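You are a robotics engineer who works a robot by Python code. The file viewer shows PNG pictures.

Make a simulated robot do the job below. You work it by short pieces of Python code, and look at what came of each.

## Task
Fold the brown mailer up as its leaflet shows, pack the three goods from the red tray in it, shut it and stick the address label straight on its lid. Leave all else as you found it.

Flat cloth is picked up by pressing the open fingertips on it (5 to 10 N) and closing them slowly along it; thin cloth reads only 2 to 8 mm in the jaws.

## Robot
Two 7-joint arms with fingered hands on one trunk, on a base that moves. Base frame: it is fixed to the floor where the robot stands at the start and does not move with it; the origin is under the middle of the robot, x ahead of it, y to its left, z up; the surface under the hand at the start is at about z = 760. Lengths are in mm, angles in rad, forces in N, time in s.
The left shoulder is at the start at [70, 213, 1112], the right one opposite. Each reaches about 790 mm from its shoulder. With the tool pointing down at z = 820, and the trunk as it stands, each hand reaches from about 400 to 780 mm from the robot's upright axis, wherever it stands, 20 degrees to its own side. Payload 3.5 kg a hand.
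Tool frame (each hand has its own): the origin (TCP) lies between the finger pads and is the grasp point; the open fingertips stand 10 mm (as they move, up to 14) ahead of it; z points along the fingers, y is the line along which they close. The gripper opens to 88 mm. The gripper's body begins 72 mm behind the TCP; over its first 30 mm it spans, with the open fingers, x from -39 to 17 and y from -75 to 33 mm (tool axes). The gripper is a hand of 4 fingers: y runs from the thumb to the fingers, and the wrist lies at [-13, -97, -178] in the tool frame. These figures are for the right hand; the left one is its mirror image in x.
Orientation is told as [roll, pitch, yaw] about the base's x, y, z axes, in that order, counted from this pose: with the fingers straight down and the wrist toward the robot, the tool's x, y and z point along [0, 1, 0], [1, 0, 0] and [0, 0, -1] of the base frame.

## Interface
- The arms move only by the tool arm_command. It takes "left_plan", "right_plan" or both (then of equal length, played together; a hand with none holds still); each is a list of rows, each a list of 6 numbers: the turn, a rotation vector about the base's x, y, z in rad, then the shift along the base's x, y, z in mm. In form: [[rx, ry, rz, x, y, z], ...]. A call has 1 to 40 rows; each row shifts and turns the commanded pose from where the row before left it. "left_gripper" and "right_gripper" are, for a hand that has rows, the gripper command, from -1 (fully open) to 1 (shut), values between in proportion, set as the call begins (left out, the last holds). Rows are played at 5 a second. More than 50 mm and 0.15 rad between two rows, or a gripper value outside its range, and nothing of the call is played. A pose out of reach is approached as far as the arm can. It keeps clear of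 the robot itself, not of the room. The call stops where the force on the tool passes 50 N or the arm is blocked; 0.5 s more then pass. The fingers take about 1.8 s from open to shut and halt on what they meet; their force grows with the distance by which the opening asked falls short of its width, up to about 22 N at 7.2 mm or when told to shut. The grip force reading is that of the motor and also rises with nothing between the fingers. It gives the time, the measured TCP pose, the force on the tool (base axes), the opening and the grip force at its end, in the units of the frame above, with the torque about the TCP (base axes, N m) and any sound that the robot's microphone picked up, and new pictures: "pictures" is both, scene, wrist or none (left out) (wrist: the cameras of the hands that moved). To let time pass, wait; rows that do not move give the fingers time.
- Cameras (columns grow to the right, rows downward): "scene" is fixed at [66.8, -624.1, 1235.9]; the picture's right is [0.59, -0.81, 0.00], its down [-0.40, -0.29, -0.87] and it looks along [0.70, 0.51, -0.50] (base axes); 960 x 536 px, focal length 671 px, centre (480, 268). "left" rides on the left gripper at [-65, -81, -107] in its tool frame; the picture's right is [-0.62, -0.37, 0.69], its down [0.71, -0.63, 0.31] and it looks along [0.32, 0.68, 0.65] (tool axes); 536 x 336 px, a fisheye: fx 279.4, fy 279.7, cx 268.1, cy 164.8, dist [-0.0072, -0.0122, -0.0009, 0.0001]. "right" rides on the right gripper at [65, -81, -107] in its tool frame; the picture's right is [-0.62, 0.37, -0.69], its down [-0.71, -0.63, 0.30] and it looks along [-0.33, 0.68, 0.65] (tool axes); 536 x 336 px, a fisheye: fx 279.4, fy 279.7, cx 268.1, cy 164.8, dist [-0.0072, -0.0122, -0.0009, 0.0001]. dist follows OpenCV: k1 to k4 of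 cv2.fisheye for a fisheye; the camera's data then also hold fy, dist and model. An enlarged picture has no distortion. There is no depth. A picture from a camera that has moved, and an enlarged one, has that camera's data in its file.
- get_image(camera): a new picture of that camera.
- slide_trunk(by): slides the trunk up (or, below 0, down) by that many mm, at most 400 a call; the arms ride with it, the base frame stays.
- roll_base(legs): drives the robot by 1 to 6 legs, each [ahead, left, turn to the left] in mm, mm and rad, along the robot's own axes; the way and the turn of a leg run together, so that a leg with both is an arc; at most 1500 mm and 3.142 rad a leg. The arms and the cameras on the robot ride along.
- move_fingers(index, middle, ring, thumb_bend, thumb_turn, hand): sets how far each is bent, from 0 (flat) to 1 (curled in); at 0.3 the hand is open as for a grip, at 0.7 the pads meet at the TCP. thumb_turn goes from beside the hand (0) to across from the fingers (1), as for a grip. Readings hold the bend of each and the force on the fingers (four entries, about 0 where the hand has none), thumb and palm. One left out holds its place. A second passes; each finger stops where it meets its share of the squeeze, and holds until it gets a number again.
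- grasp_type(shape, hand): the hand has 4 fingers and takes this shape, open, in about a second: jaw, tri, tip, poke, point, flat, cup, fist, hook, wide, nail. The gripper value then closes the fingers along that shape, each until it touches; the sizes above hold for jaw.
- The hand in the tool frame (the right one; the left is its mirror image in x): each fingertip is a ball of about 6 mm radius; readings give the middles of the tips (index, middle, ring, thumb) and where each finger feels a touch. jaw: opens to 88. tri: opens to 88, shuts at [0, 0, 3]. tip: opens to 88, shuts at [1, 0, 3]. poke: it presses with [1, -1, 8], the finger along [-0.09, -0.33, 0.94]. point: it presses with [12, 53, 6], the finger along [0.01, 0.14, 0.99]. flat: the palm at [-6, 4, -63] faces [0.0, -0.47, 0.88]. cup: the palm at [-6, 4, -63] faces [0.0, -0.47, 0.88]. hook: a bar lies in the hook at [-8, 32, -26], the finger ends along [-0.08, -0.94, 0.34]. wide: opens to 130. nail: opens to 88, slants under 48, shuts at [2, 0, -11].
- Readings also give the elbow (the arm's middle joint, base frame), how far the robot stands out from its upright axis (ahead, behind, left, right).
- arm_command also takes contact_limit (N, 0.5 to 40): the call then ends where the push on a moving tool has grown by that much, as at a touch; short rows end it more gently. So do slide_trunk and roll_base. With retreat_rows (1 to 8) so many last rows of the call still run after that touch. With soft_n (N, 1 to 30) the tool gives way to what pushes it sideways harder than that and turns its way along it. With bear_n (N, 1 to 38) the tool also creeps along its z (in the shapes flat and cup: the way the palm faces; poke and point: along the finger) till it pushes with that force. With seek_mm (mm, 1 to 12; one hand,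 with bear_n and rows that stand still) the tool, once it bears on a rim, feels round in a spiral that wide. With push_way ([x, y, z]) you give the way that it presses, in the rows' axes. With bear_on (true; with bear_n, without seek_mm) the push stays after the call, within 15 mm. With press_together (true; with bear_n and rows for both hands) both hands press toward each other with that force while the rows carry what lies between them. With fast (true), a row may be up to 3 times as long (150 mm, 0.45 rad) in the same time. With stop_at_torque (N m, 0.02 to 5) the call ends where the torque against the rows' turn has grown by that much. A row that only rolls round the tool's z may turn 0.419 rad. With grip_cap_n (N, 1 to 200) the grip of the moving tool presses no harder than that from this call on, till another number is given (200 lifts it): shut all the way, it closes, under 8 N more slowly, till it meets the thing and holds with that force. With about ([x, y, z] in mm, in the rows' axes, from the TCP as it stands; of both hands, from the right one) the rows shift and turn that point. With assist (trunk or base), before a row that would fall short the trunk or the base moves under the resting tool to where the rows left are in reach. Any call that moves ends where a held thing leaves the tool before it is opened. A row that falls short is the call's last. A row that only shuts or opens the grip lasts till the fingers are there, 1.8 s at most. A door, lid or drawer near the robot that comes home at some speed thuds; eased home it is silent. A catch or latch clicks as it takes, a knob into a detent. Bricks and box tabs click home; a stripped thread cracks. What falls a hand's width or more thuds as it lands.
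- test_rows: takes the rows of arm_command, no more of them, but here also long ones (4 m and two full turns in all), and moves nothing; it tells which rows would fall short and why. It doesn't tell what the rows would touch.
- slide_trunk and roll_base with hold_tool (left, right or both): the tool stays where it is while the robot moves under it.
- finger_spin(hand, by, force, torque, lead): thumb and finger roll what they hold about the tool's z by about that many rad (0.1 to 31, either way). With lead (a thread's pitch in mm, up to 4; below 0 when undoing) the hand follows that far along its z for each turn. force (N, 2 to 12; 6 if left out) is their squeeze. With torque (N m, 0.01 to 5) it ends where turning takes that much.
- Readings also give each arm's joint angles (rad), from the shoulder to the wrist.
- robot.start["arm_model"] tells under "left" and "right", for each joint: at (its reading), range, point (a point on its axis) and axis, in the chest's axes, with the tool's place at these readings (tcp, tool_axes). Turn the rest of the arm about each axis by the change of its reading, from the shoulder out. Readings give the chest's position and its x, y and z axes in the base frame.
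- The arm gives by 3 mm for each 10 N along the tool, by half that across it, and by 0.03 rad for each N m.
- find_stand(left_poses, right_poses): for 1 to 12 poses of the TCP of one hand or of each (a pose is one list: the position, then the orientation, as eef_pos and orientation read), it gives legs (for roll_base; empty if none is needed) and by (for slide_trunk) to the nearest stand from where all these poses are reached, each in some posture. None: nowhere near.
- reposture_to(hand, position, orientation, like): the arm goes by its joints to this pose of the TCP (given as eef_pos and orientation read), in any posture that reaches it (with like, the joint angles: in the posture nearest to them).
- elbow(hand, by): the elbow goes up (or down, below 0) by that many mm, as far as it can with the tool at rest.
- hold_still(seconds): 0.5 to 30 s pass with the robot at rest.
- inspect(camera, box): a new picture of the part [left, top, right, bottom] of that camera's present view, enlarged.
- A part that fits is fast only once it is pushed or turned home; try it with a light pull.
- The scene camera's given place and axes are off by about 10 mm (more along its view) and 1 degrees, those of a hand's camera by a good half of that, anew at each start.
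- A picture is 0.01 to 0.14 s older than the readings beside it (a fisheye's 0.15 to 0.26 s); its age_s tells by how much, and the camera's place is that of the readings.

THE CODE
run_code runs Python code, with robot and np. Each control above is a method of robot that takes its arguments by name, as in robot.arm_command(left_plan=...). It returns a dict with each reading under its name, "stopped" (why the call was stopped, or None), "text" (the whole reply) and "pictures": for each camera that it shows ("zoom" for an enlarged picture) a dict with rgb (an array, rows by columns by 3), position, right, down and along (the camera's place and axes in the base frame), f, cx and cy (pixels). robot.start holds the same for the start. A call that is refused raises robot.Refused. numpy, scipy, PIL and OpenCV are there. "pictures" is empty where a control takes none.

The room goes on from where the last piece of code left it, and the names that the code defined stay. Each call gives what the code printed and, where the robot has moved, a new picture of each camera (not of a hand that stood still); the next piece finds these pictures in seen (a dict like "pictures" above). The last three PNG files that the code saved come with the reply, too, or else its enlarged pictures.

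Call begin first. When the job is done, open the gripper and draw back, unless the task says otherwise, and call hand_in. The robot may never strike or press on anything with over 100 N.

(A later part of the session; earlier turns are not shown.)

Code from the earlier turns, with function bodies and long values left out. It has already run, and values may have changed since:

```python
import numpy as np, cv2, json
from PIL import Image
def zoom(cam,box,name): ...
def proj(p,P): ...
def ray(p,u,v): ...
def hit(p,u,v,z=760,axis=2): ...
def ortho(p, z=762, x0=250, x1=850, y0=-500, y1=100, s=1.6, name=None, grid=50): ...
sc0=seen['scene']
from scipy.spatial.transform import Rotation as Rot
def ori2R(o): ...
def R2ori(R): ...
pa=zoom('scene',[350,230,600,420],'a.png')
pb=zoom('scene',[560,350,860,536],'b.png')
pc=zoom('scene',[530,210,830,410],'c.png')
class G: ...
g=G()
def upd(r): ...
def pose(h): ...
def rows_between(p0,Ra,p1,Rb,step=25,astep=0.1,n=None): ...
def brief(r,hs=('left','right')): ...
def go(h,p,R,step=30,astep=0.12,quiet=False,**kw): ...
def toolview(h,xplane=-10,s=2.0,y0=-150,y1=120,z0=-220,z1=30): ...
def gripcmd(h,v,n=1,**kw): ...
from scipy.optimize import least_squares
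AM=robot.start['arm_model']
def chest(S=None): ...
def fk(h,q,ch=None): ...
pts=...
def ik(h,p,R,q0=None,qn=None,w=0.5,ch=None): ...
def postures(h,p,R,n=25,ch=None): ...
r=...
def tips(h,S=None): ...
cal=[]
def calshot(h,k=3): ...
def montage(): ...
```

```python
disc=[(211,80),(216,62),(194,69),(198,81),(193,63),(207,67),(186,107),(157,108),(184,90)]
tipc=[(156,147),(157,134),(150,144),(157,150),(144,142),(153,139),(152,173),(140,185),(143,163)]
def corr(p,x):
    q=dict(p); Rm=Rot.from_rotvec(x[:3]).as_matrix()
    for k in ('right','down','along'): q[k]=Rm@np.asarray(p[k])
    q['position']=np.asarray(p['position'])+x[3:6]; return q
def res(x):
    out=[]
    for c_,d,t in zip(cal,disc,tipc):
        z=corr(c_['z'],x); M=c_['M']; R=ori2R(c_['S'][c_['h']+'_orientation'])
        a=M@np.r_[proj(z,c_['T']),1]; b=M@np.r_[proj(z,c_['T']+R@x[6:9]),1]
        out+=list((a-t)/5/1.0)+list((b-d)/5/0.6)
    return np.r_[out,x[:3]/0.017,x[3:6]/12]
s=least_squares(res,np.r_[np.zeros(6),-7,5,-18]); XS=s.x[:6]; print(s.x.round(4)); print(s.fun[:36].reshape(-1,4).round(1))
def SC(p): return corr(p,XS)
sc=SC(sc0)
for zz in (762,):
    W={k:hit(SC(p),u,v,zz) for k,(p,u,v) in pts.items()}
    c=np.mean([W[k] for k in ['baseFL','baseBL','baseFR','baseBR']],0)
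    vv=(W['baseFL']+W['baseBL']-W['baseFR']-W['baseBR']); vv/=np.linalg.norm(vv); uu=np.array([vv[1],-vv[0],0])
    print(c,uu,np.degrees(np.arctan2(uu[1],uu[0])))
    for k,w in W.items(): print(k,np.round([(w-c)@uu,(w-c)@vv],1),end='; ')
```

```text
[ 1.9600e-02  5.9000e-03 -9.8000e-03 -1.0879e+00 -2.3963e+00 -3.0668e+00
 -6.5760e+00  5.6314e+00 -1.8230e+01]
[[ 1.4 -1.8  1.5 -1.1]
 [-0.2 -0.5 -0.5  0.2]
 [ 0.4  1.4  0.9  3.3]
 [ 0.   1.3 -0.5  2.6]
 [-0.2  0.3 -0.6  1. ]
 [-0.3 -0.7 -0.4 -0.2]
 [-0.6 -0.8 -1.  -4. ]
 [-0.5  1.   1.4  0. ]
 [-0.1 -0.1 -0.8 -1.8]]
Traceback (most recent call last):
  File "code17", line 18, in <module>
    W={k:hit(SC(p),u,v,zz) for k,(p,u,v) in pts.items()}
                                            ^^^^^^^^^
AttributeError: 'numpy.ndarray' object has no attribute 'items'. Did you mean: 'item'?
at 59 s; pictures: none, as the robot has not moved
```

```python
def res(x):
    out=[]
    for c_,d,t in zip(cal,disc,tipc):
        z=corr(c_['z'],x); M=c_['M']; R=ori2R(c_['S'][c_['h']+'_orientation'])
        T=c_['T']+(x[9:12] if c_['h']=='left' else 0)
        a=M@np.r_[proj(z,T),1]; b=M@np.r_[proj(z,T+R@x[6:9]),1]
        out+=list((a-t)/5/1.0)+list((b-d)/5/0.6)
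    return np.r_[out,x[:3]/0.017,x[3:6]/12,x[9:12]/3]
s=least_squares(res,np.r_[np.zeros(6),-7,5,-18,0,0,0]); XS=s.x[:6]; print(s.x.round(4)); print(s.fun[:36].reshape(-1,4).round(1))
print([ (c_['S'][c_['h']+'_fingertips'][3],c_['S'][c_['h']+'_orientation']) for c_ in cal])
BP={'baseFL':(pa,352,311),'baseBL':(pa,614,174),'slotLF0':(pa,400,294),'slotLF1':(pa,455,265),'slotLB0':(pa,538,221),'slotLB1':(pa,587,196),
'innerLF':(pa,164,171),'innerLB':(pa,392,70),'outerLF':(pa,247,241),'outerLB':(pa,506,120),'earLF_a':(pa,152,291),'earLF_b':(pa,160,328),'frontL':(pa,218,383),
'baseFR':(pb,133,281),'baseBR':(pb,398,72),'slotRF0':(pb,161,239),'slotRF1':(pb,220,196),'slotRB0':(pb,302,130),'slotRB1':(pb,353,93),
'outerRF':(pb,325,407),'outerRB':(pb,581,171),'innerRB':(pb,788,294),'tabRB1':(pb,773,326),'tabRB0':(pb,734,372),'tabRF1':(pb,650,466),'tabRF0':(pb,604,521),'earRF_a':(pb,301,409),'earRF_b':(pb,207,499),'earRB_a':(pb,579,157),'earRB_b':(pb,644,97),
'lidHL':(pc,165,174),'lidHR':(pc,562,361),'lidFL':(pc,343,83),'lidFR':(pc,723,233),'wingR1':(pc,825,311),'wingR2':(pc,768,361),'wingL1':(pc,223,63),'wingL2':(pc,160,93),'tuckL':(pc,430,56),'tuckR':(pc,745,167)}
sc=SC(sc0)
def measure(zz):
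    W={k:hit(SC(p),u,v,zz) for k,(p,u,v) in BP.items()}
    c=np.mean([W[k] for k in ['baseFL','baseBL','baseFR','baseBR']],0)
    vv=(W['baseFL']+W['baseBL']-W['baseFR']-W['baseBR']); vv/=np.linalg.norm(vv); uu=np.array([vv[1],-vv[0],0])
    print(c,uu,np.degrees(np.arctan2(uu[1],uu[0])))
    for k,w in W.items(): print(k,np.round([(w-c)@uu,(w-c)@vv],1),end='; ')
    return c,uu,vv
c,uu,vv=measure(762)
```

```text
[ 1.26000e-02  8.60000e-03 -7.90000e-03  1.71610e+00 -1.29700e-01
 -1.52230e+00 -6.35190e+00  5.65890e+00 -1.81717e+01 -1.94510e+00
 -2.09450e+00 -2.93360e+00]
[[ 1.  -1.5  0.8 -0.7]
 [-0.1 -0.7 -0.4 -0.1]
 [ 0.2 -0.1  0.6  0.8]
 [-0.5  0.2 -1.5  0.7]
 [ 0.2 -0.3  0.1 -0. ]
 [-0.   0.1 -0.1  1.1]
 [-0.5  0.6 -0.9 -1.5]
 [-0.8  0.7  1.  -0.6]
 [ 0.5  1.2  0.3  0.4]]
[([0.0, -50.2, 1.2], [0.001, -0.006, -0.401]), ([0.0, -50.2, 1.2], [0.001, -0.002, -0.4]), ([0.0, -50.2, 1.2], [0.001, -0.002, -0.4]), ([0.0, -50.2, 1.2], [-0.007, 0.007, -0.4]), ([0.0, -50.2, 1.2], [0.004, 0.0, -0.399]), ([0.0, -50.2, 1.2], [0.004, -0.002, -0.399]), ([-0.3, -49.4, 0.3], [0.002, 0.001, -0.398]), ([-0.3, -49.4, 0.3], [-0.003, 0.002, -0.401]), ([-0.3, -49.4, 0.3], [-0.001, 0.002, -0.401])]
[ 611.77647742 -324.59683771  762.        ] [ 0.98040936 -0.19697077  0.        ] -11.35987325983847
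baseFL [-79.1 122. ]; baseBL [ 79.1 120.7]; slotLF0 [-56.5 117.2]; slotLF1 [-25. 117.]; slotLB0 [ 25.4 116.8]; slotLB1 [ 56.3 116.1]; innerLF [-72.  272.1]; innerLB [ 70.4 272.3]; outerLF [-79.3 196.1]; outerLB [ 77.4 193.2]; earLF_a [-131.9  193.5]; earLF_b [-144.6  168.7]; frontL [-148.8  121.5]; baseFR [ -79.1 -121.1]; baseBR [  79.1 -121.6]; slotRF0 [ -56.8 -115.2]; slotRF1 [ -25.  -116.2]; slotRB0 [  24.9 -115.7]; slotRB1 [  56.3 -116.7]; outerRF [ -78.2 -195.9]; outerRB [  77.6 -197.1]; innerRB [  71.2 -273.4]; tabRB1 [  53.8 -276.2]; tabRB0 [  26.  -276.3]; tabRF1 [ -27.4 -275.5]; tabRF0 [ -55.6 -275.7]; earRF_a [ -84.2 -191.3]; earRF_b [-132.3 -191.9]; earRB_a [  84. -193.]; earRB_b [ 132.1 -193.2]; lidHL [150.3 112.5]; lidHR [ 151.7 -114.3]; lidFL [298.3 109.1]; lidFR [ 300.2 -113.5]; wingR1 [ 270.4 -176.6]; wingR2 [ 215.5 -176.2]; wingL1 [269.8 172.3]; wingL2 [216.  173.3]; tuckL [361.6  94.1]; tuckR [368.4 -91.3];
at 59 s; pictures: none, as the robot has not moved
```

```python
g.bc=np.array([611.8,-324.6,762.]); g.byaw=np.radians(-11.2)
def BR(): return Rot.from_euler('z',g.byaw).as_matrix()
def B(u,v=None,w=None):
    P=np.asarray(u,float) if v is None else np.array([u,v,w],float)
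    return g.bc+P@BR().T
def toB(P): return (np.asarray(P,float)-g.bc)@BR()
def bortho(p,w=0,u0=-170,u1=400,v0=-300,v1=300,s=2,name=None,grid=20,lab=40):
    us=u1-np.arange(int((u1-u0)*s))/s; vs=v1-np.arange(int((v1-v0)*s))/s
    U,V=np.meshgrid(us,vs,indexing='ij')
    uv=proj(p,B(np.stack([U,V,np.full_like(U,w)],-1))).astype(np.float32)
    im=cv2.remap(np.ascontiguousarray(p['rgb']),uv[...,0],uv[...,1],cv2.INTER_CUBIC)
    if grid:
        for x in range(int(np.ceil(u0/grid)*grid),int(u1)+1,grid):
            r=int(round((u1-x)*s))
            if x%lab==0: cv2.putText(im,str(x),(2,r+3),0,0.4,(0,0,255),1)
            for y in range(int(np.ceil(v0/grid)*grid),int(v1)+1,grid):
                cv2.drawMarker(im,(int(round((v1-y)*s)),r),(0,0,255),cv2.MARKER_CROSS,3,1)
        for y in range(int(np.ceil(v0/lab)*lab),int(v1)+1,lab):
            cv2.putText(im,str(y),(int(round((v1-y)*s))-10,12),0,0.4,(0,0,255),1)
    if name: Image.fromarray(im).save(name)
    return im
bortho(SC(pb),u0=-160,u1=160,v0=-290,v1=-80,s=4,name='o1.png',grid=10,lab=20);
a=[bortho(cal[i]['w'],u0=-160,u1=180,v0=-290,v1=290,s=1.5) for i in (2,3,4,0)]
Image.fromarray(np.vstack([np.hstack(a[:2]),np.hstack(a[2:])])).save('o2.png')
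a=[bortho(cal[i]['w'],u0=-160,u1=180,v0=-290,v1=290,s=1.5) for i in (6,8)]+[bortho(SC(sc0),u0=-160,u1=180,v0=-290,v1=290,s=1.5),bortho(seen['left'],u0=-160,u1=180,v0=-290,v1=290,s=1.5)]
Image.fromarray(np.vstack([np.hstack(a[:2]),np.hstack(a[2:])])).save('o3.png')
```

```text
at 59 s; pictures: o1.png, o2.png, o3.png
```

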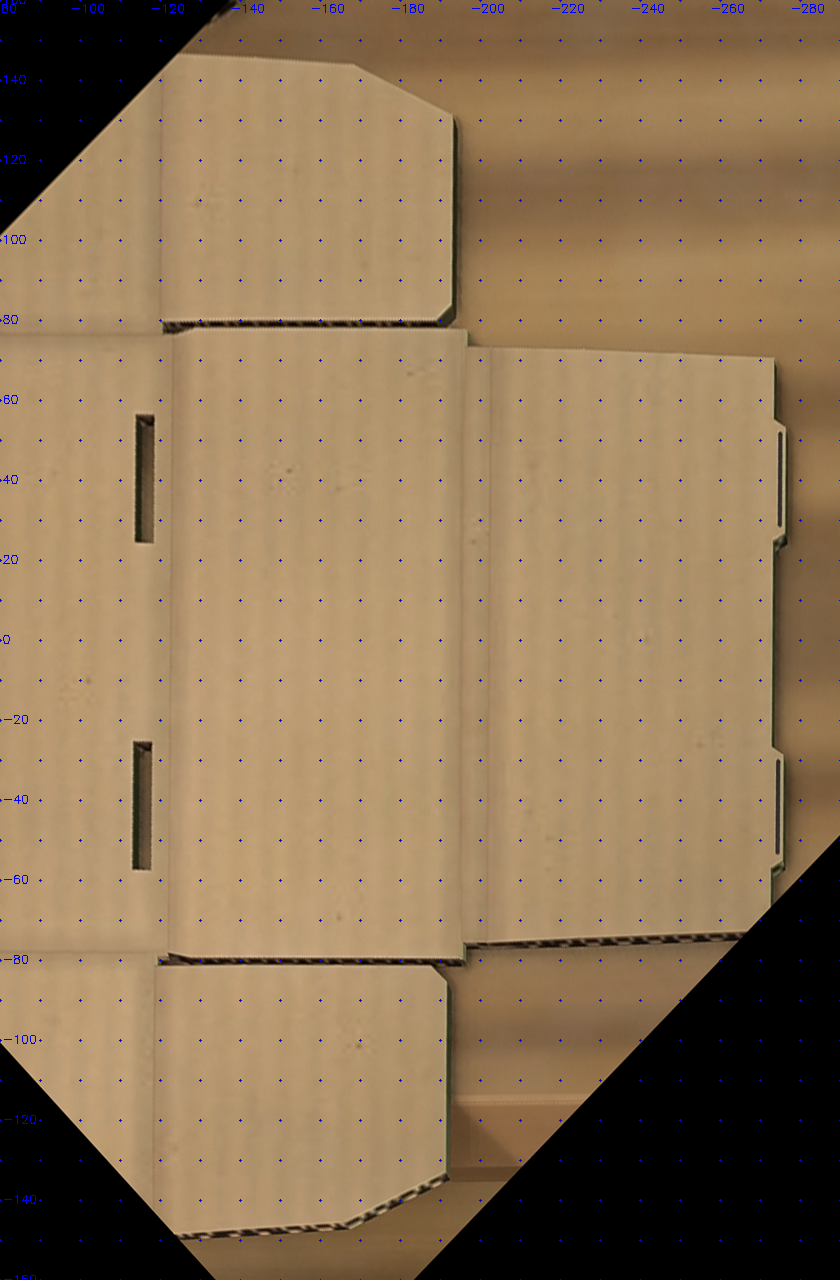

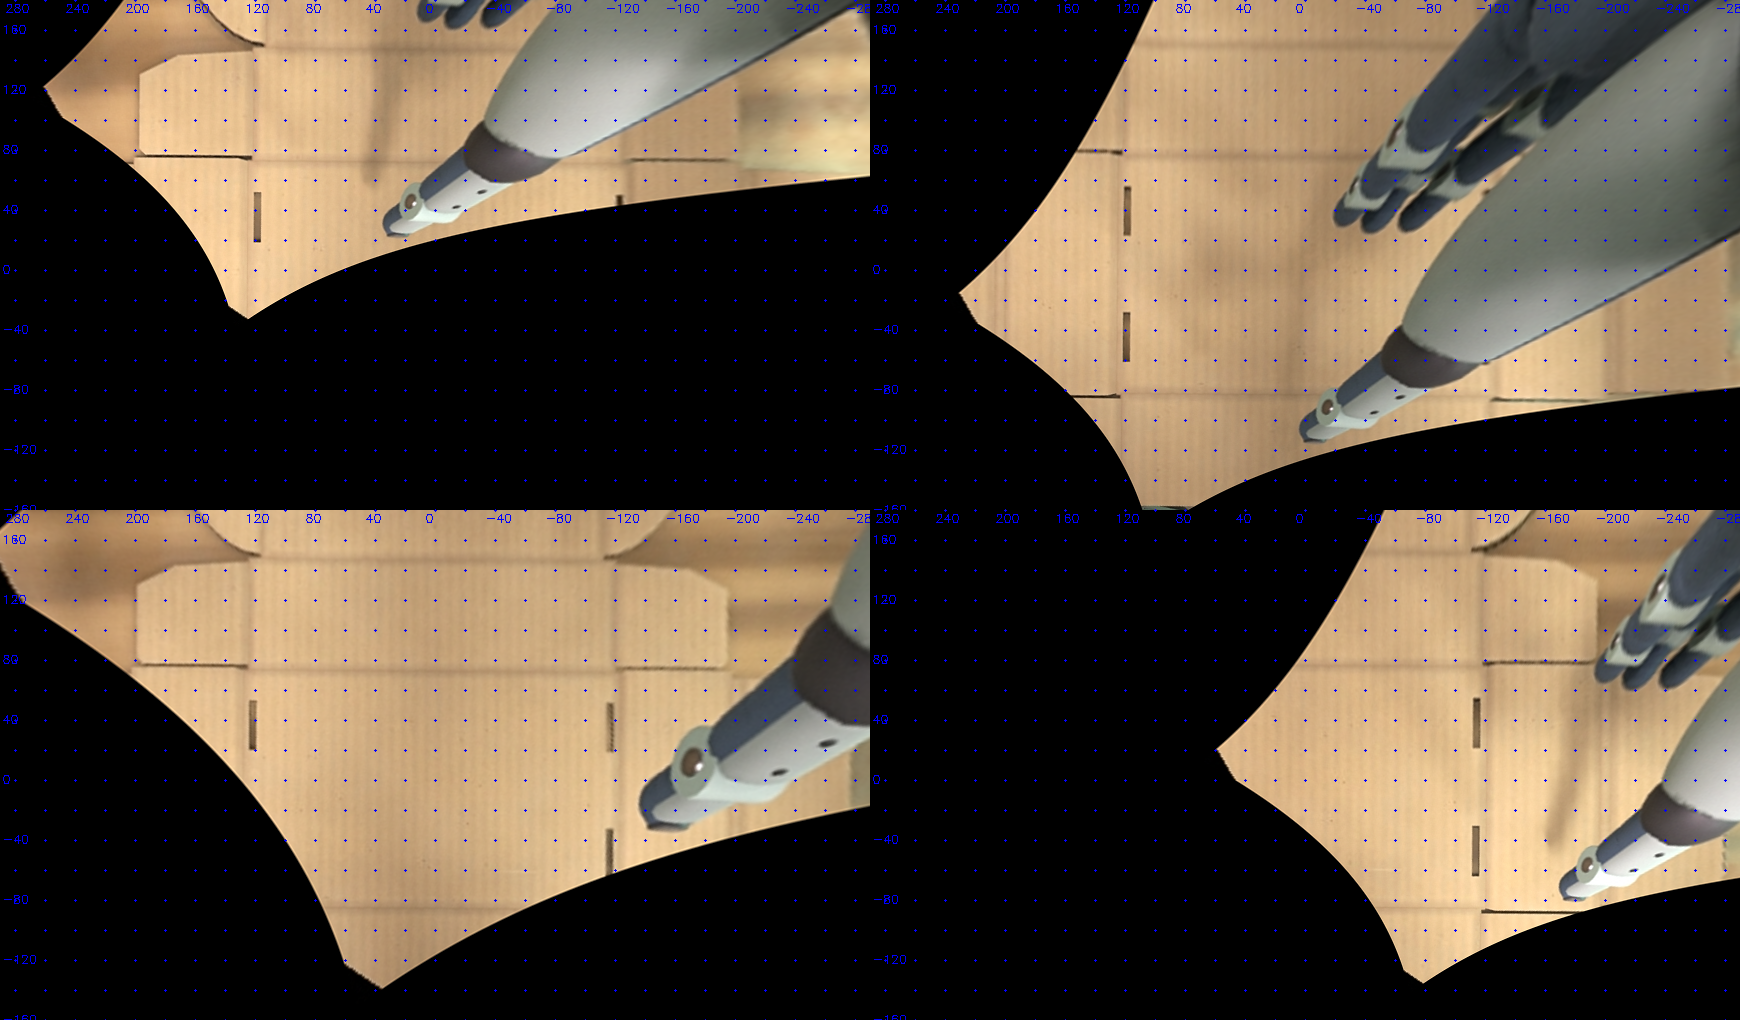

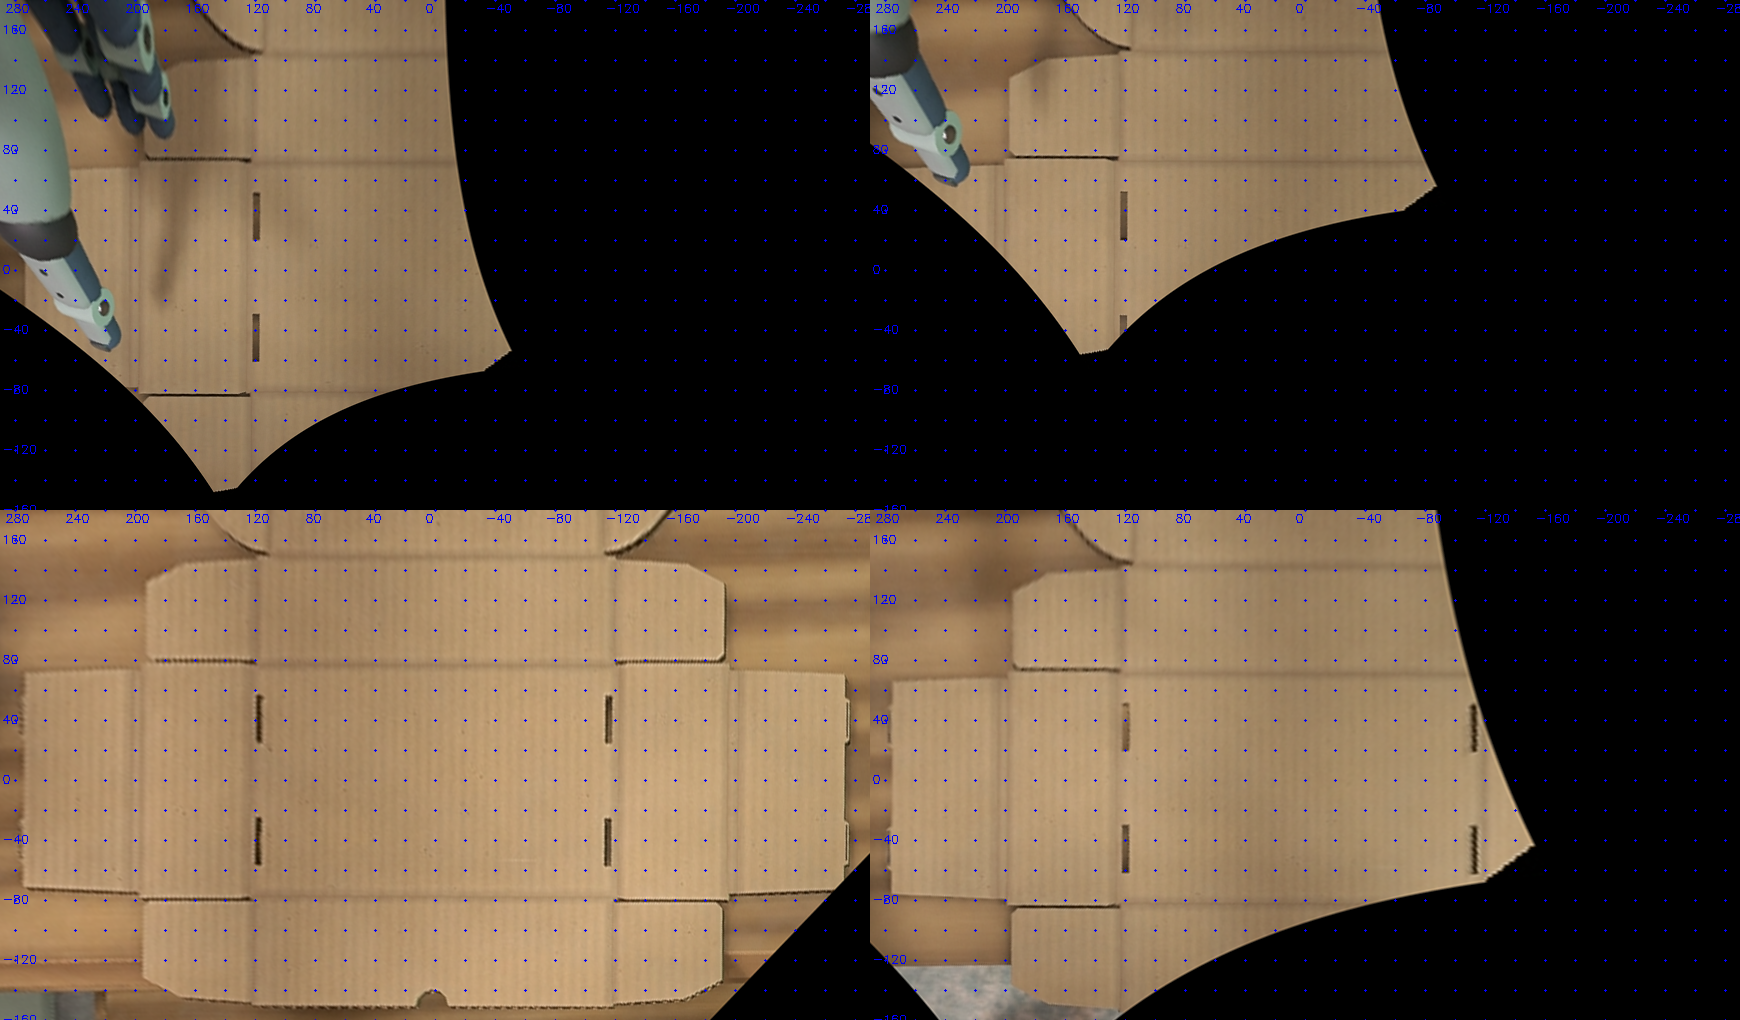

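```python
def BO(roll=0,pitch=0,yaw=0): return BR()@ori2R([roll,pitch,yaw])
def show(h):
    print(h,'tips(box):',toB(tips(h)).round(1).tolist(),'F(box):',(np.array(g.S[h+'_force'])@BR()).round(1),'q',np.round(g.S[h+'_joint angles'],2).tolist())
go('left',B(10,50,60),BO(0,0,-0.9)); show('left')
go('left',B(10,50,20),None,quiet=True); show('left')
r=upd(robot.arm_command(left_plan=[[0,0,0,0,0,-1.5]]*14,contact_limit=3)); brief(r,('left',)); show('left')
r=upd(robot.hold_still(seconds=0.5)); print(r['text'])
```

```text
t=60.8 stopped=None
 l p=[630.9, -276.3, 823.8] o=[0.004, -0.006, -1.093] F=[-0.1, 0.2, -0.5] w=87.5 ff=[0.0, 0.2, 0.1, 0.1, 0.0, 0.0]
left tips(box): [[36.4, 9.8, 60.0], [47.7, 18.0, 59.0], [58.2, 26.9, 62.6], [-21.7, 89.5, 61.2]] F(box): [-0.1  0.2 -0.5] q [1.98, 0.16, 0.61, 1.57, 0.2, 0.05, -0.78]
left tips(box): [[39.4, 6.9, 16.5], [50.7, 15.0, 15.6], [61.2, 24.0, 19.1], [-18.8, 86.5, 17.9]] F(box): [-1.2 -1.4 -1. ] q [1.87, 0.12, 0.59, 1.49, 0.16, 0.09, -0.8]
t=63.9 stopped=stopped in row 9 (left hand): the force on the tool changed by as much as was asked; the commanded pose now lies on the row's line, as far along as the tool got
 l p=[632.5, -279.4, 772.6] o=[0.001, -0.005, -1.091] F=[-0.2, -0.6, 0.5] w=87.5 ff=[0.0, 0.6, 0.0, 0.1, 0.1, 0.0]
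  >> stopped in row 9 (left hand): the force on the tool changed by as much as was asked; the commanded pose now lies on the row's line, as far along as the tool got
left tips(box): [[38.6, 7.2, 8.7], [49.9, 15.3, 7.8], [60.4, 24.2, 11.3], [-19.6, 86.7, 10.1]] F(box): [-0.1 -0.6  0.5] q [1.85, 0.12, 0.58, 1.48, 0.15, 0.09, -0.81]
t: 64.4
left_eef_pos: [632.4, -279.5, 772.7]
left_orientation: [0.001, -0.005, -1.091]
left_force: [0.1, -0.6, -0.3]
left_mean force: [-0.11, 0.02, -0.16]
left_ft_torque: [-0.03, 0.0, -0.01]
left_gripper_width: 87.5
left_gripper_force: 0.1
left_shape: jaw
left_bend: [0.3, 0.3, 0.3, 0.3, 0.97]
left_finger forces: [0.0, 0.4, 0.1, 0.1, 0.0, 0.1]
left_fingertips: [[-4.6, 49.1, 2.1], [9.3, 49.8, 3.1], [23.1, 49.4, -0.4], [-0.3, -49.4, 0.3]]
left_touch: [-, [5.6, 51.7, 9.8], -, -]
left_joint angles: [1.848, 0.119, 0.579, 1.475, 0.147, 0.093, -0.81]
left_elbow: [520.7, 0.9, 1170.8]
right_eef_pos: [540.4, -518.8, 951.7]
right_orientation: [0.002, -0.003, -0.399]
right_force: [-1.0, 0.5, 0.7]
right_mean force: [-0.4, 0.01, 0.12]
right_ft_torque: [0.0, 0.01, 0.0]
right_gripper_width: 83.0
right_gripper_force: 0.2
right_shape: jaw
right_bend: [0.3, 0.3, 0.3, 0.34, 0.97]
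right_finger forces: [0.0, 0.0, 0.0, 0.0, 0.0, 0.1]
right_fingertips: [[4.1, 50.0, 1.0], [-9.2, 50.3, 3.3], [-22.2, 51.0, -0.1], [0.0, -50.2, 1.2]]
right_joint angles: [2.4, 0.562, 0.534, 1.784, 0.62, 0.023, -0.445]
right_elbow: [202.8, -508.6, 1284.6]
trunk travel left (down, up): [-676.0, 164.0]
robot x, y, heading: [96.6, -74.5, -0.404]
stands out: [642.0, 265.0, 300.0, 435.0]
chest position: [102.6, -77.5, 1113.6]
chest axes: [[0.9216, -0.3882, -0.0037], [0.3882, 0.9216, 0.0007], [0.0031, -0.0021, 1.0]]
at 64 s; pictures: scene, left
```

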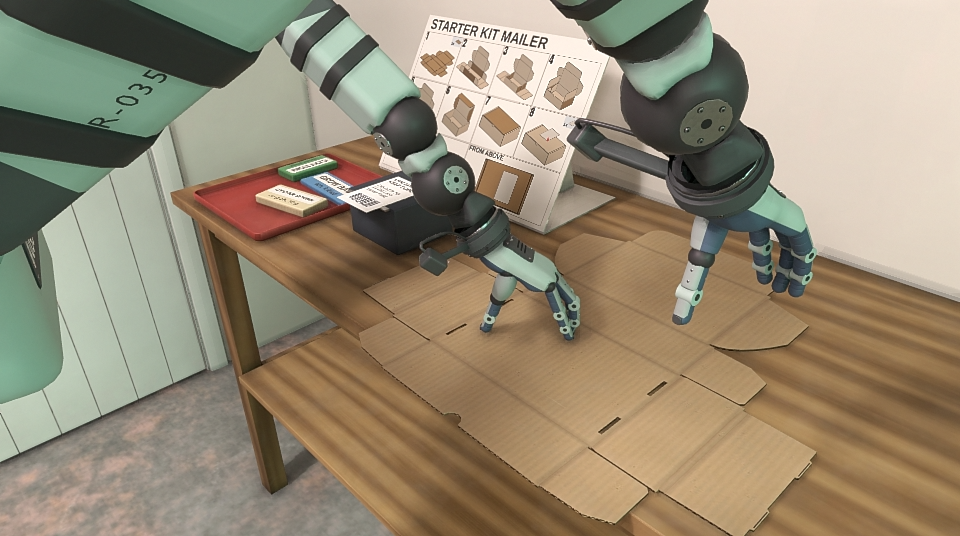

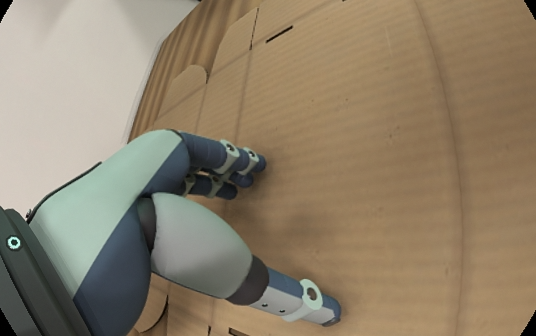

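```python
g.bc=B(-2.5,1,0); g.bc[2]=763.
g.cmd={h:pose(h) for h in ('left','right')}
def sync(h): g.cmd[h]=pose(h)
def play(plans,quiet=True,**kw):
    n=len(next(iter(plans.values()))); r=None
    for i in range(0,n,40):
        r=upd(robot.arm_command(**{h+'_plan':[list(map(float,x)) for x in rows[i:i+40]] for h,rows in plans.items()},**kw))
        short='out of reach' in r['text']
        for h,rows in plans.items():
            if r['stopped'] or short or 'bear_n' in kw or 'soft_n' in kw: sync(h); continue
            p,R=g.cmd[h]
            for x in rows[i:i+40]: p=p+np.array(x[3:]); R=Rot.from_rotvec(x[:3]).as_matrix()@R
            pm,Rm=pose(h)
            if np.linalg.norm(r[h+'_force'])<2:
                p=p+0.3*(pm-p); R=Rot.from_rotvec(0.3*Rot.from_matrix(Rm@R.T).as_rotvec()).as_matrix()@R
            g.cmd[h]=(p,R)
        if r['stopped'] or short: break
    g.ok=not(r['stopped'] or short)
    extra=[l for l in r['text'].split('\n') if not l.startswith(('t:','left_','right_','trunk travel','robot x','stands out','chest ')) and 'joints allow' not in l]
    for l in extra: print('  >>',l)
    if not quiet:
        for h in plans: show(h)
    return r
def mkrows(h,wps,step=25,astep=0.1):
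    p,R=g.cmd[h]; rows=[]
    for (p1,R1) in wps:
        if R1 is None: R1=R
        rows+=rows_between(p,R,np.asarray(p1,float),R1,step,astep); p,R=np.asarray(p1,float),R1
    return rows
def path(h,wps,step=25,astep=0.1,quiet=True,**kw): return play({h:mkrows(h,wps,step,astep)},quiet,**kw)
def go(h,p,R=None,step=30,astep=0.12,quiet=True,**kw): return path(h,[(p,R)],step,astep,quiet,**kw)
def rel(h,d,step=25,quiet=True,**kw): return go(h,g.cmd[h][0]+BR()@np.array(d,float),None,step,quiet=quiet,**kw)
def test(h,wps):
    t=robot.test_rows(**{h+'_plan':[list(map(float,x)) for x in mkrows(h,wps,2000,3)]})['text']; print(t.split('\n'+h+' fingertips')[0][:600])
def tcp_for(Pw,R,tp): return np.asarray(Pw,float)-R@np.asarray(tp,float)
def shape(h,s): upd(robot.grasp_type(shape=s,hand=h))
def show(h):
    S=g.S
    print(h[0],'tcp',toB(S[h+'_eef_pos']).round(1).tolist(),'tips',toB(tips(h)).round(1).tolist(),'F',(np.array(S[h+'_force'])@BR()).round(1).tolist(),'ff',S[h+'_finger forces'],'w',S[h+'_gripper_width'],'q',np.round(S[h+'_joint angles'],2).tolist())
def bear(h,n,on=True,rows=4,way=(0,0,-1)):
    return play({h:[[0]*6]*rows},quiet=False,bear_n=n,bear_on=on,push_way=list(way))
bear('left',10)
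shape('right','flat'); print(g.S['right_fingertips'])
Rf=BO(0,-0.35,0); tp=np.array(g.S['right_fingertips'][1])
wp=[(tcp_for(B(-175,-60,80),Rf,tp),Rf),(tcp_for(B(-175,-60,-25),Rf,tp),Rf),(tcp_for(B(-132,-60,-25),Rf,tp),Rf),(tcp_for(B(-55,-60,46),Rf,tp),Rf)]
test('right',wp)
```

```text
l tcp [14.1, 45.8, 7.4] tips [[41.3, 4.6, 6.4], [51.6, 13.4, 5.6], [63.0, 21.7, 9.1], [-17.0, 84.2, 6.0]] F [-1.0, 2.0, 10.7] ff [0.0, 9.7, 0.0, 0.1, 0.6, 0.0] w 87.3 q [1.84, 0.12, 0.58, 1.47, 0.13, 0.11, -0.82]
[[9.9, 79.7, -18.8], [-9.3, 84.2, -12.3], [-26.6, 77.2, -15.0], [42.4, 41.9, -37.2]]
right hand would fall short: row 1, 2, 3, 4 (row 1: joint 4 at its end (1 is at the shoulder); short by 99.0 mm and 0.14 rad; another posture of the arm reaches the last pose; with assist the robot looks for a place from which the rows are in reach)
at 66 s; pictures: scene, right
```

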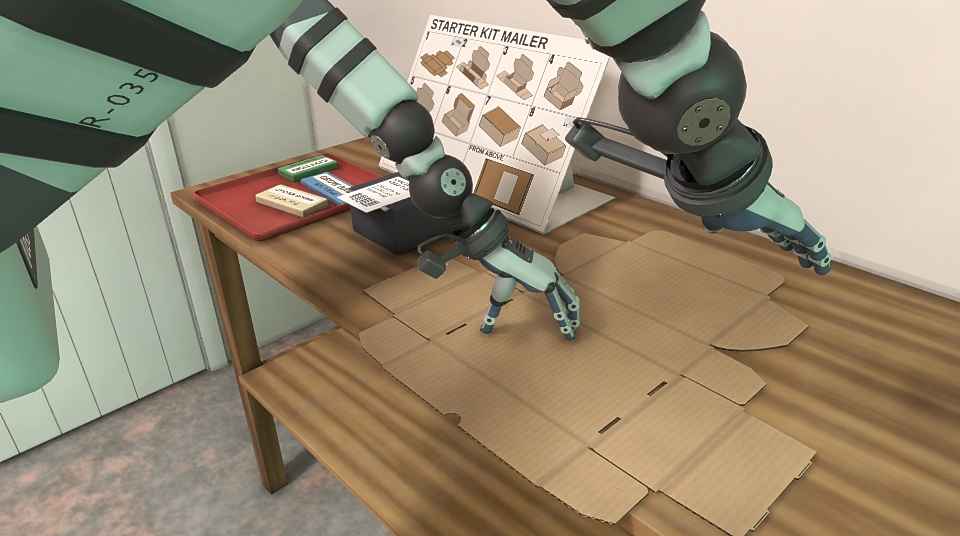

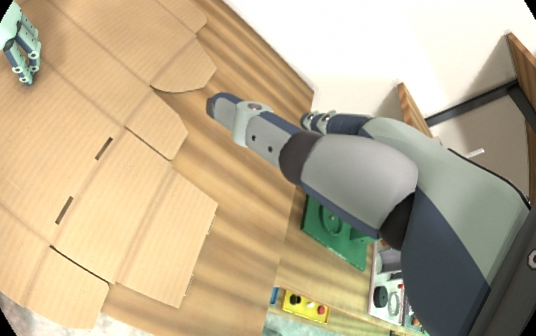

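```python
def arcF(th,r,off): # point near front wall: th fold angle, r along the wall, off outside
    return np.array([-77.5-r*np.cos(th)-off*np.sin(th), r*np.sin(th)-off*np.cos(th)])
for yaw in (0.5,0.8):
    Rf=BO(0,-0.3,yaw)
    wp=[(tcp_for(B(-170,-120,50),Rf,tp),Rf),(tcp_for(B(-175,-80,-25),Rf,tp),Rf),(tcp_for(B(-132,-50,-25),Rf,tp),Rf),(tcp_for(B(-55,-50,46),Rf,tp),Rf)]
    test('right',wp)
    print([ik('right',p_,R_)[0].round(2).tolist() for p_,R_ in wp])
    print(((np.array(g.S['right_fingertips'])-tp)@Rf.T@BR()).round())
```

```text
every row is in reach
[[2.07, 1.48, 0.18, 2.3, -0.17, 0.19, -2.05], [1.42, 1.05, 0.37, 2.13, -0.73, 0.32, -2.11], [1.48, 0.8, 0.33, 2.07, -0.77, 0.46, -1.92], [1.79, 0.8, 0.44, 2.07, -0.38, 0.43, -1.59]]
[[-15.  14.   5.]
 [  0.   0.   0.]
 [  2. -19.   1.]
 [-67.  22.  11.]]
every row is in reach
[[2.17, 1.33, 0.13, 2.09, -0.1, -0.2, -2.05], [1.61, 1.03, 0.28, 1.96, -0.53, -0.05, -2.05], [1.57, 0.89, 0.39, 1.91, -0.52, 0.03, -1.93], [1.82, 0.81, 0.44, 1.86, -0.33, -0.03, -1.68]]
[[-18.   9.   5.]
 [  0.   0.   0.]
 [  7. -17.   1.]
 [-70.   2.  11.]]
at 66 s; pictures: scene
```

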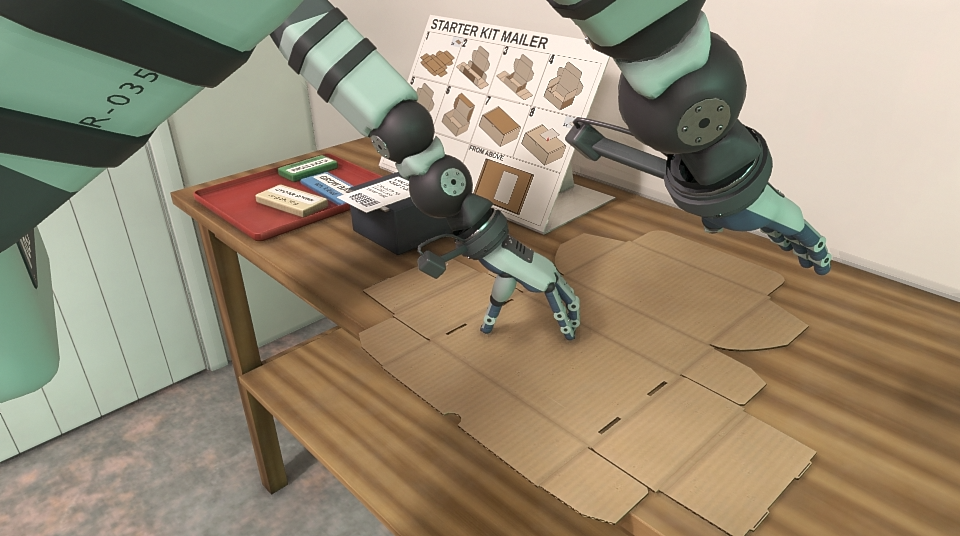

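```python
Rf=BO(0,-0.3,0.5)
path('right',[(tcp_for(B(-170,-140,60),Rf,tp),Rf),(tcp_for(B(-180,-80,20),Rf,tp),Rf),(tcp_for(B(-180,-70,-28),Rf,tp),Rf)],quiet=False)
path('right',[(tcp_for(B(-131,-45,-28),Rf,tp),Rf)],step=8,contact_limit=5,quiet=False)
for th in (0,15,30,50):
    u,w=arcF(np.radians(th),53,9)
    go('right',tcp_for(B(u,-45,w),Rf,tp),step=5,quiet=False,contact_limit=12); show('left')
    if not g.ok: break
```

```text
r tcp [-253.0, -100.4, -63.9] tips [[-195.1, -57.8, -19.6], [-178.2, -70.0, -21.8], [-176.3, -89.8, -20.5], [-240.2, -54.8, -12.6]] F [-0.5, 0.2, 0.2] ff [0.1, 0.0, 0.0, 0.0, 0.1, 0.0] w 0.0 q [2.75, 2.08, -0.44, 2.17, 0.14, 0.28, -2.44]
r tcp [-202.2, -73.7, -64.3] tips [[-144.3, -31.1, -20.0], [-127.4, -43.3, -22.2], [-125.5, -63.1, -20.9], [-189.5, -28.1, -13.0]] F [-0.9, 0.0, -1.0] ff [0.0, 0.0, 1.2, 0.0, 0.0, 0.0] w 0.0 q [2.96, 2.28, -0.46, 2.09, 0.34, 0.39, -2.45]
r tcp [-202.6, -73.2, -46.8] tips [[-144.6, -30.4, -2.7], [-127.8, -42.6, -4.9], [-125.1, -63.0, -3.2], [-189.8, -27.4, 4.3]] F [-2.5, -1.1, -2.5] ff [0.0, 0.1, 3.0, 0.0, 0.0, 0.0] w 0.0 q [2.96, 2.26, -0.43, 2.15, 0.38, 0.44, -2.39]
l tcp [14.1, 45.8, 8.6] tips [[41.2, 4.6, 7.3], [52.3, 12.4, 5.0], [63.0, 21.7, 10.0], [-16.0, 82.2, 6.8]] F [0.4, 0.9, 9.4] ff [0.0, 6.0, 0.0, 0.1, 3.5, 0.0] w 78.0 q [1.84, 0.12, 0.58, 1.46, 0.13, 0.1, -0.82]
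r tcp [-204.1, -74.3, -32.1] tips [[-146.1, -31.5, 11.9], [-129.0, -44.4, 8.3], [-129.3, -64.4, 7.0], [-191.3, -28.5, 19.0]] F [-1.7, -0.0, -4.7] ff [0.0, 0.1, 3.9, 0.0, 0.0, 0.1] w 0.0 q [2.96, 2.26, -0.38, 2.19, 0.43, 0.46, -2.35]
l tcp [14.0, 45.6, 9.1] tips [[41.2, 4.5, 7.2], [53.5, 13.1, 6.4], [62.9, 21.6, 9.8], [-15.9, 82.4, 8.2]] F [0.5, -0.5, 9.9] ff [0.0, 3.3, 0.1, 0.1, 6.9, 0.0] w 78.0 q [1.84, 0.11, 0.58, 1.46, 0.14, 0.09, -0.81]
r tcp [-199.7, -73.4, -17.9] tips [[-141.7, -30.5, 26.1], [-125.1, -43.4, 25.1], [-124.0, -63.4, 24.5], [-186.9, -27.6, 33.2]] F [-1.2, 0.1, -4.3] ff [0.0, 0.0, 4.0, 0.0, 0.1, 0.0] w 0.0 q [2.96, 2.29, -0.3, 2.22, 0.53, 0.49, -2.3]
l tcp [15.2, 45.2, 10.0] tips [[42.4, 4.1, 8.0], [53.4, 11.9, 6.5], [64.1, 21.2, 10.6], [-15.4, 80.8, 8.8]] F [0.6, 0.6, 10.7] ff [0.1, 2.7, 0.0, 0.1, 7.7, 0.0] w 77.5 q [1.85, 0.11, 0.58, 1.46, 0.15, 0.08, -0.8]
r tcp [-192.1, -75.8, -3.7] tips [[-133.8, -33.2, 40.1], [-116.3, -44.9, 36.7], [-117.1, -67.0, 36.5], [-178.9, -30.0, 47.3]] F [-3.3, -2.1, -4.0] ff [0.0, 0.5, 5.3, 0.1, 0.0, 0.0] w 0.0 q [2.95, 2.53, -0.05, 2.23, 0.87, 0.55, -2.31]
l tcp [16.1, 44.7, 14.6] tips [[43.5, 3.7, 12.8], [56.8, 11.0, 10.9], [65.2, 20.9, 15.5], [-13.7, 79.9, 13.9]] F [2.7, -1.4, 12.5] ff [0.0, 4.1, 0.0, 0.1, 7.6, 0.1] w 77.6 q [1.85, 0.12, 0.58, 1.46, 0.15, 0.08, -0.8]
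at 78 s; pictures: scene, right, left
```

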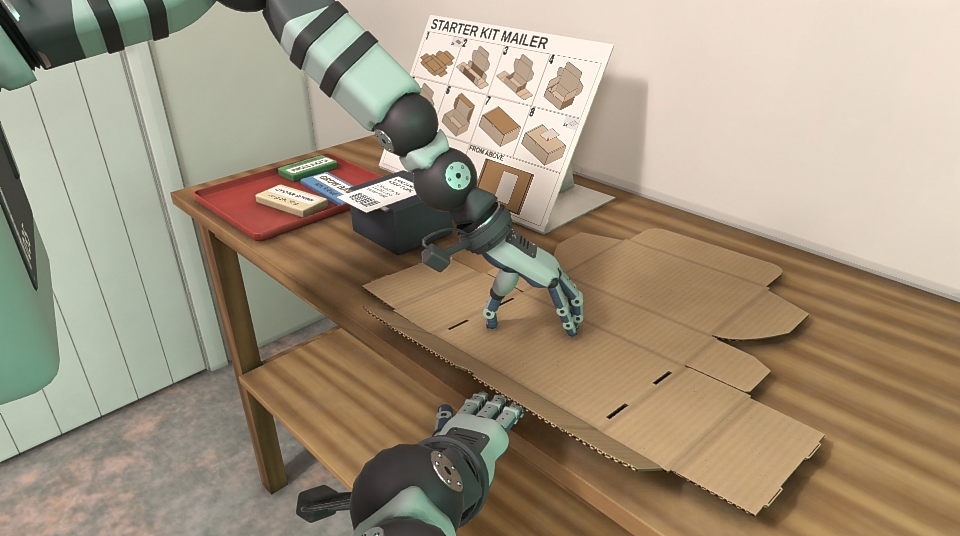

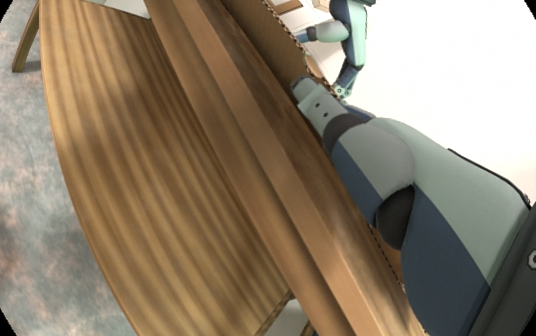

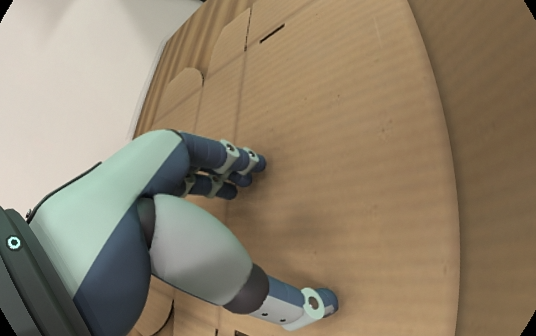

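```python
print(g.S['right_elbow'],g.S['left_touch'] if 'left_touch' in g.S else None)
bear('left',18)
r=upd(robot.elbow(hand='right',by=-80)); print(r['stopped'],r['right_elbow'],r['right_joint angles']); show('right'); show('left')
```

```text
[-1.6, -445.5, 868.2] [None, [7.0, 54.0, 10.6], None, [-4.5, -51.5, 6.7]]
l tcp [15.4, 44.5, 12.6] tips [[42.6, 3.3, 10.9], [53.9, 12.0, 10.8], [64.4, 20.5, 13.6], [-12.9, 79.3, 11.1]] F [1.9, -0.3, 11.7] ff [0.0, 4.1, 0.1, 0.0, 8.6, 0.0] w 77.2 q [1.85, 0.11, 0.58, 1.46, 0.14, 0.09, -0.81]
None [2.7, -446.5, 866.1] [2.958, 2.529, -0.059, 2.231, 0.871, 0.553, -2.3]
r tcp [-191.5, -73.2, -2.7] tips [[-133.4, -30.4, 41.2], [-118.7, -43.7, 35.2], [-115.1, -62.9, 42.3], [-178.6, -27.4, 48.3]] F [-3.2, -1.0, -4.3] ff [0.1, 0.1, 5.0, 0.1, 0.0, 0.0] w 0.0 q [2.96, 2.53, -0.06, 2.23, 0.87, 0.55, -2.3]
l tcp [16.3, 44.7, 9.2] tips [[43.6, 3.7, 7.7], [55.1, 11.8, 6.1], [65.3, 20.9, 10.3], [-12.2, 78.9, 7.4]] F [2.2, 0.5, 14.3] ff [0.1, 6.5, 0.0, 0.0, 7.6, 0.0] w 76.8 q [1.84, 0.11, 0.58, 1.45, 0.14, 0.09, -0.81]
at 83 s; pictures: scene, left
```

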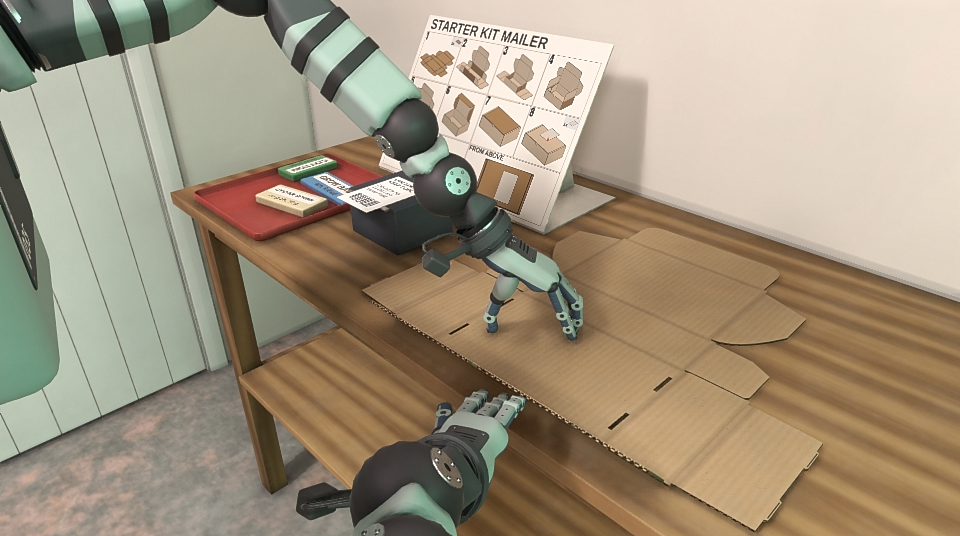

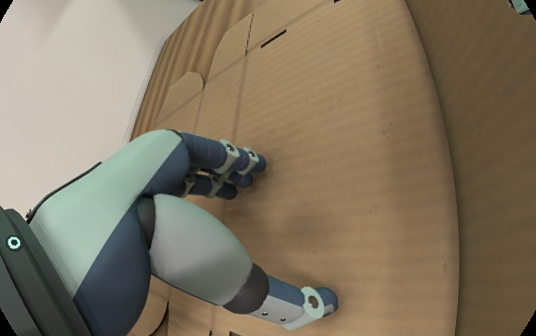

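```python
I=(np.zeros(3),np.eye(3))
for q in ([0,0,0,0,0,0,0],[0,0,0,1.5,0,0,0],[1.5,0,0,0,0,0,0],[0,1.5,0,0,0,0,0],[1.5,0,0,1.5,0,0,0],[2.96,2.53,-0.06,2.23,0.87,0.55,-2.3]):
    p,R,P_=fk('right',q,I); print(q,'elbow',P_[3].round(),'wrist',P_[5].round(),'tcp',p.round(),R2ori(R).round(2))
p,R=pose('right'); o=postures('right',p,R,n=20)
wp=[]
for th in (65,80,95,110,125):
    u,w=arcF(np.radians(th),53,9); wp.append((tcp_for(B(u,-45,w),Rf,tp),Rf))
test('right',wp)
```

```text
[0, 0, 0, 0, 0, 0, 0] elbow [  39. -212. -295.] wrist [  69. -212. -588.] tcp [  39. -200. -789.] [-0.    0.64 -0.  ]
[0, 0, 0, 1.5, 0, 0, 0] elbow [  39. -212. -295.] wrist [-252. -212. -345.] tcp [-454. -199. -330.] [-3.14  1.   -3.14]
[1.5, 0, 0, 0, 0, 0, 0] elbow [ 360. -212.  -48.] wrist [ 655. -212.  -40.] tcp [ 853. -199.  -83.] [-0.   -0.86  0.  ]
[0, 1.5, 0, 0, 0, 0, 0] elbow [  38. -506.  -20.] wrist [  67. -799.  -41.] tcp [  38. -998.  -67.] [-1.51  0.04 -0.64]
[1.5, 0, 0, 1.5, 0, 0, 0] elbow [ 360. -212.  -48.] wrist [ 389. -212. -342.] tcp [ 360. -200. -543.] [-0.    0.64 -0.  ]
[2.96, 2.53, -0.06, 2.23, 0.87, 0.55, -2.3] elbow [  52. -380. -243.] wrist [ 288. -242. -209.] tcp [ 391. -139. -349.] [-0.  -0.3  0.7]
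[ 0.91  1.22  1.45  2.25 -0.03  0.48 -2.02] elbow [  69. -583. 1031.] margin 0.27
[ 1.27  1.17  1.02  2.25 -0.18  0.48 -1.97] elbow [  95. -589. 1057.] margin 0.27
[ 1.43  1.12  0.81  2.24 -0.27  0.48 -1.94] elbow [ 112. -590. 1071.] margin 0.27
[ 1.46  1.11  0.77  2.24 -0.29  0.48 -1.94] elbow [ 116. -590. 1074.] margin 0.27
[ 1.5   1.09  0.71  2.24 -0.32  0.49 -1.93] elbow [ 122. -590. 1079.] margin 0.27
[ 1.63  1.    0.51  2.24 -0.44  0.49 -1.89] elbow [ 147. -587. 1097.] margin 0.27
[ 1.7   0.92  0.38  2.24 -0.53  0.5  -1.86] elbow [ 168. -582. 1110.] margin 0.28
[ 1.76  0.8   0.24  2.23 -0.66  0.52 -1.82] elbow [ 195. -571. 1124.] margin 0.28
[ 1.78  0.23 -0.25  2.2  -1.29  0.64 -1.65] elbow [ 316. -476. 1143.] margin 0.18
[ 1.8   0.39 -0.12  2.21 -1.11  0.6  -1.69] elbow [ 285. -510. 1147.] margin 0.30
[ 1.8   0.6   0.05  2.22 -0.88  0.55 -1.75] elbow [ 241. -546. 1141.] margin 0.29
right hand would fall short: row 1, 2, 3, 4, 5 (row 1: joint 1, 2 at its end (1 is at the shoulder); short by 13.0 mm and 0.0 rad; another posture of the arm reaches the last pose; with assist the robot looks for a place from which the rows are in reach)
at 85 s; pictures: scene
```

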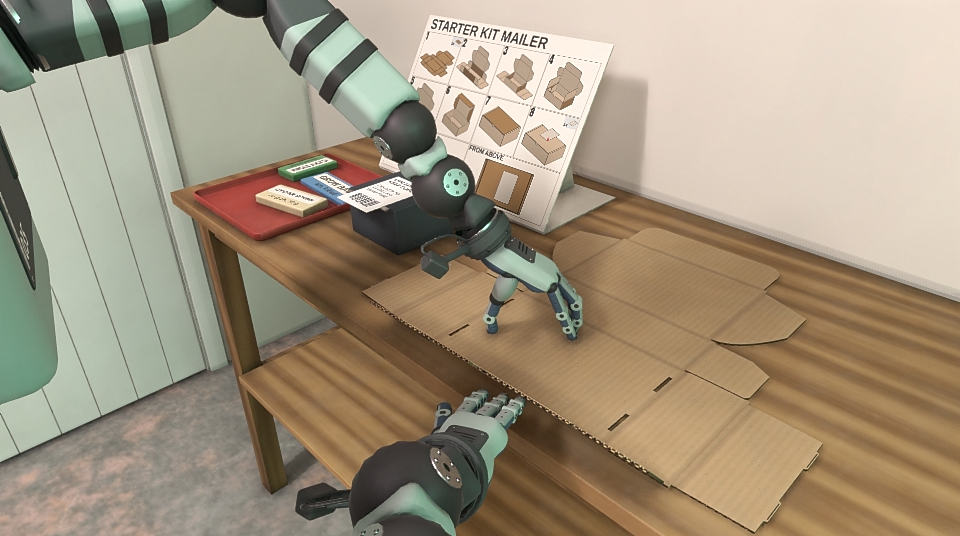

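```python
sync('right')
path('right',[(tcp_for(B(-150,-50,10),Rf,tp),Rf),(tcp_for(B(-185,-80,5),Rf,tp),Rf)],step=8,quiet=False); show('left')
r=upd(robot.elbow(hand='right',by=250)); print(r['text'][-300:],r['right_elbow'],r['right_joint angles'])
```

```text
r tcp [-256.5, -110.1, -28.9] tips [[-199.3, -66.7, 15.5], [-184.4, -79.8, 9.6], [-178.7, -98.7, 18.2], [-244.5, -64.2, 22.3]] F [0.2, -0.2, -0.2] ff [0.0, 0.0, 0.0, 0.0, 0.1, 0.0] w 0.0 q [2.58, 2.27, -0.0, 2.26, 0.51, 0.31, -2.43]
l tcp [15.4, 44.4, 6.9] tips [[42.9, 3.3, 5.8], [54.3, 11.5, 4.2], [64.5, 20.6, 8.4], [-14.6, 79.0, 4.8]] F [0.3, 1.8, 17.5] ff [0.1, 9.3, 0.1, 0.1, 7.8, 0.0] w 77.3 q [1.83, 0.11, 0.57, 1.45, 0.13, 0.1, -0.81]
 approached as far as the arm can: row 1
trunk travel left (down, up): [-676.0, 164.0]
robot x, y, heading: [96.6, -74.5, -0.404]
stands out: [638.0, 265.0, 298.0, 566.0]
chest position: [98.5, -75.5, 1112.6]
chest axes: [[0.9216, -0.3882, -0.0001], [0.3882, 0.9216, 0.0012], [-0.0003, -0.0011, 1.0]] [-31.2, -553.3, 1011.7] [2.85, 1.855, -0.593, 2.269, 0.002, 0.286, -2.313]
at 91 s; pictures: scene, right
```

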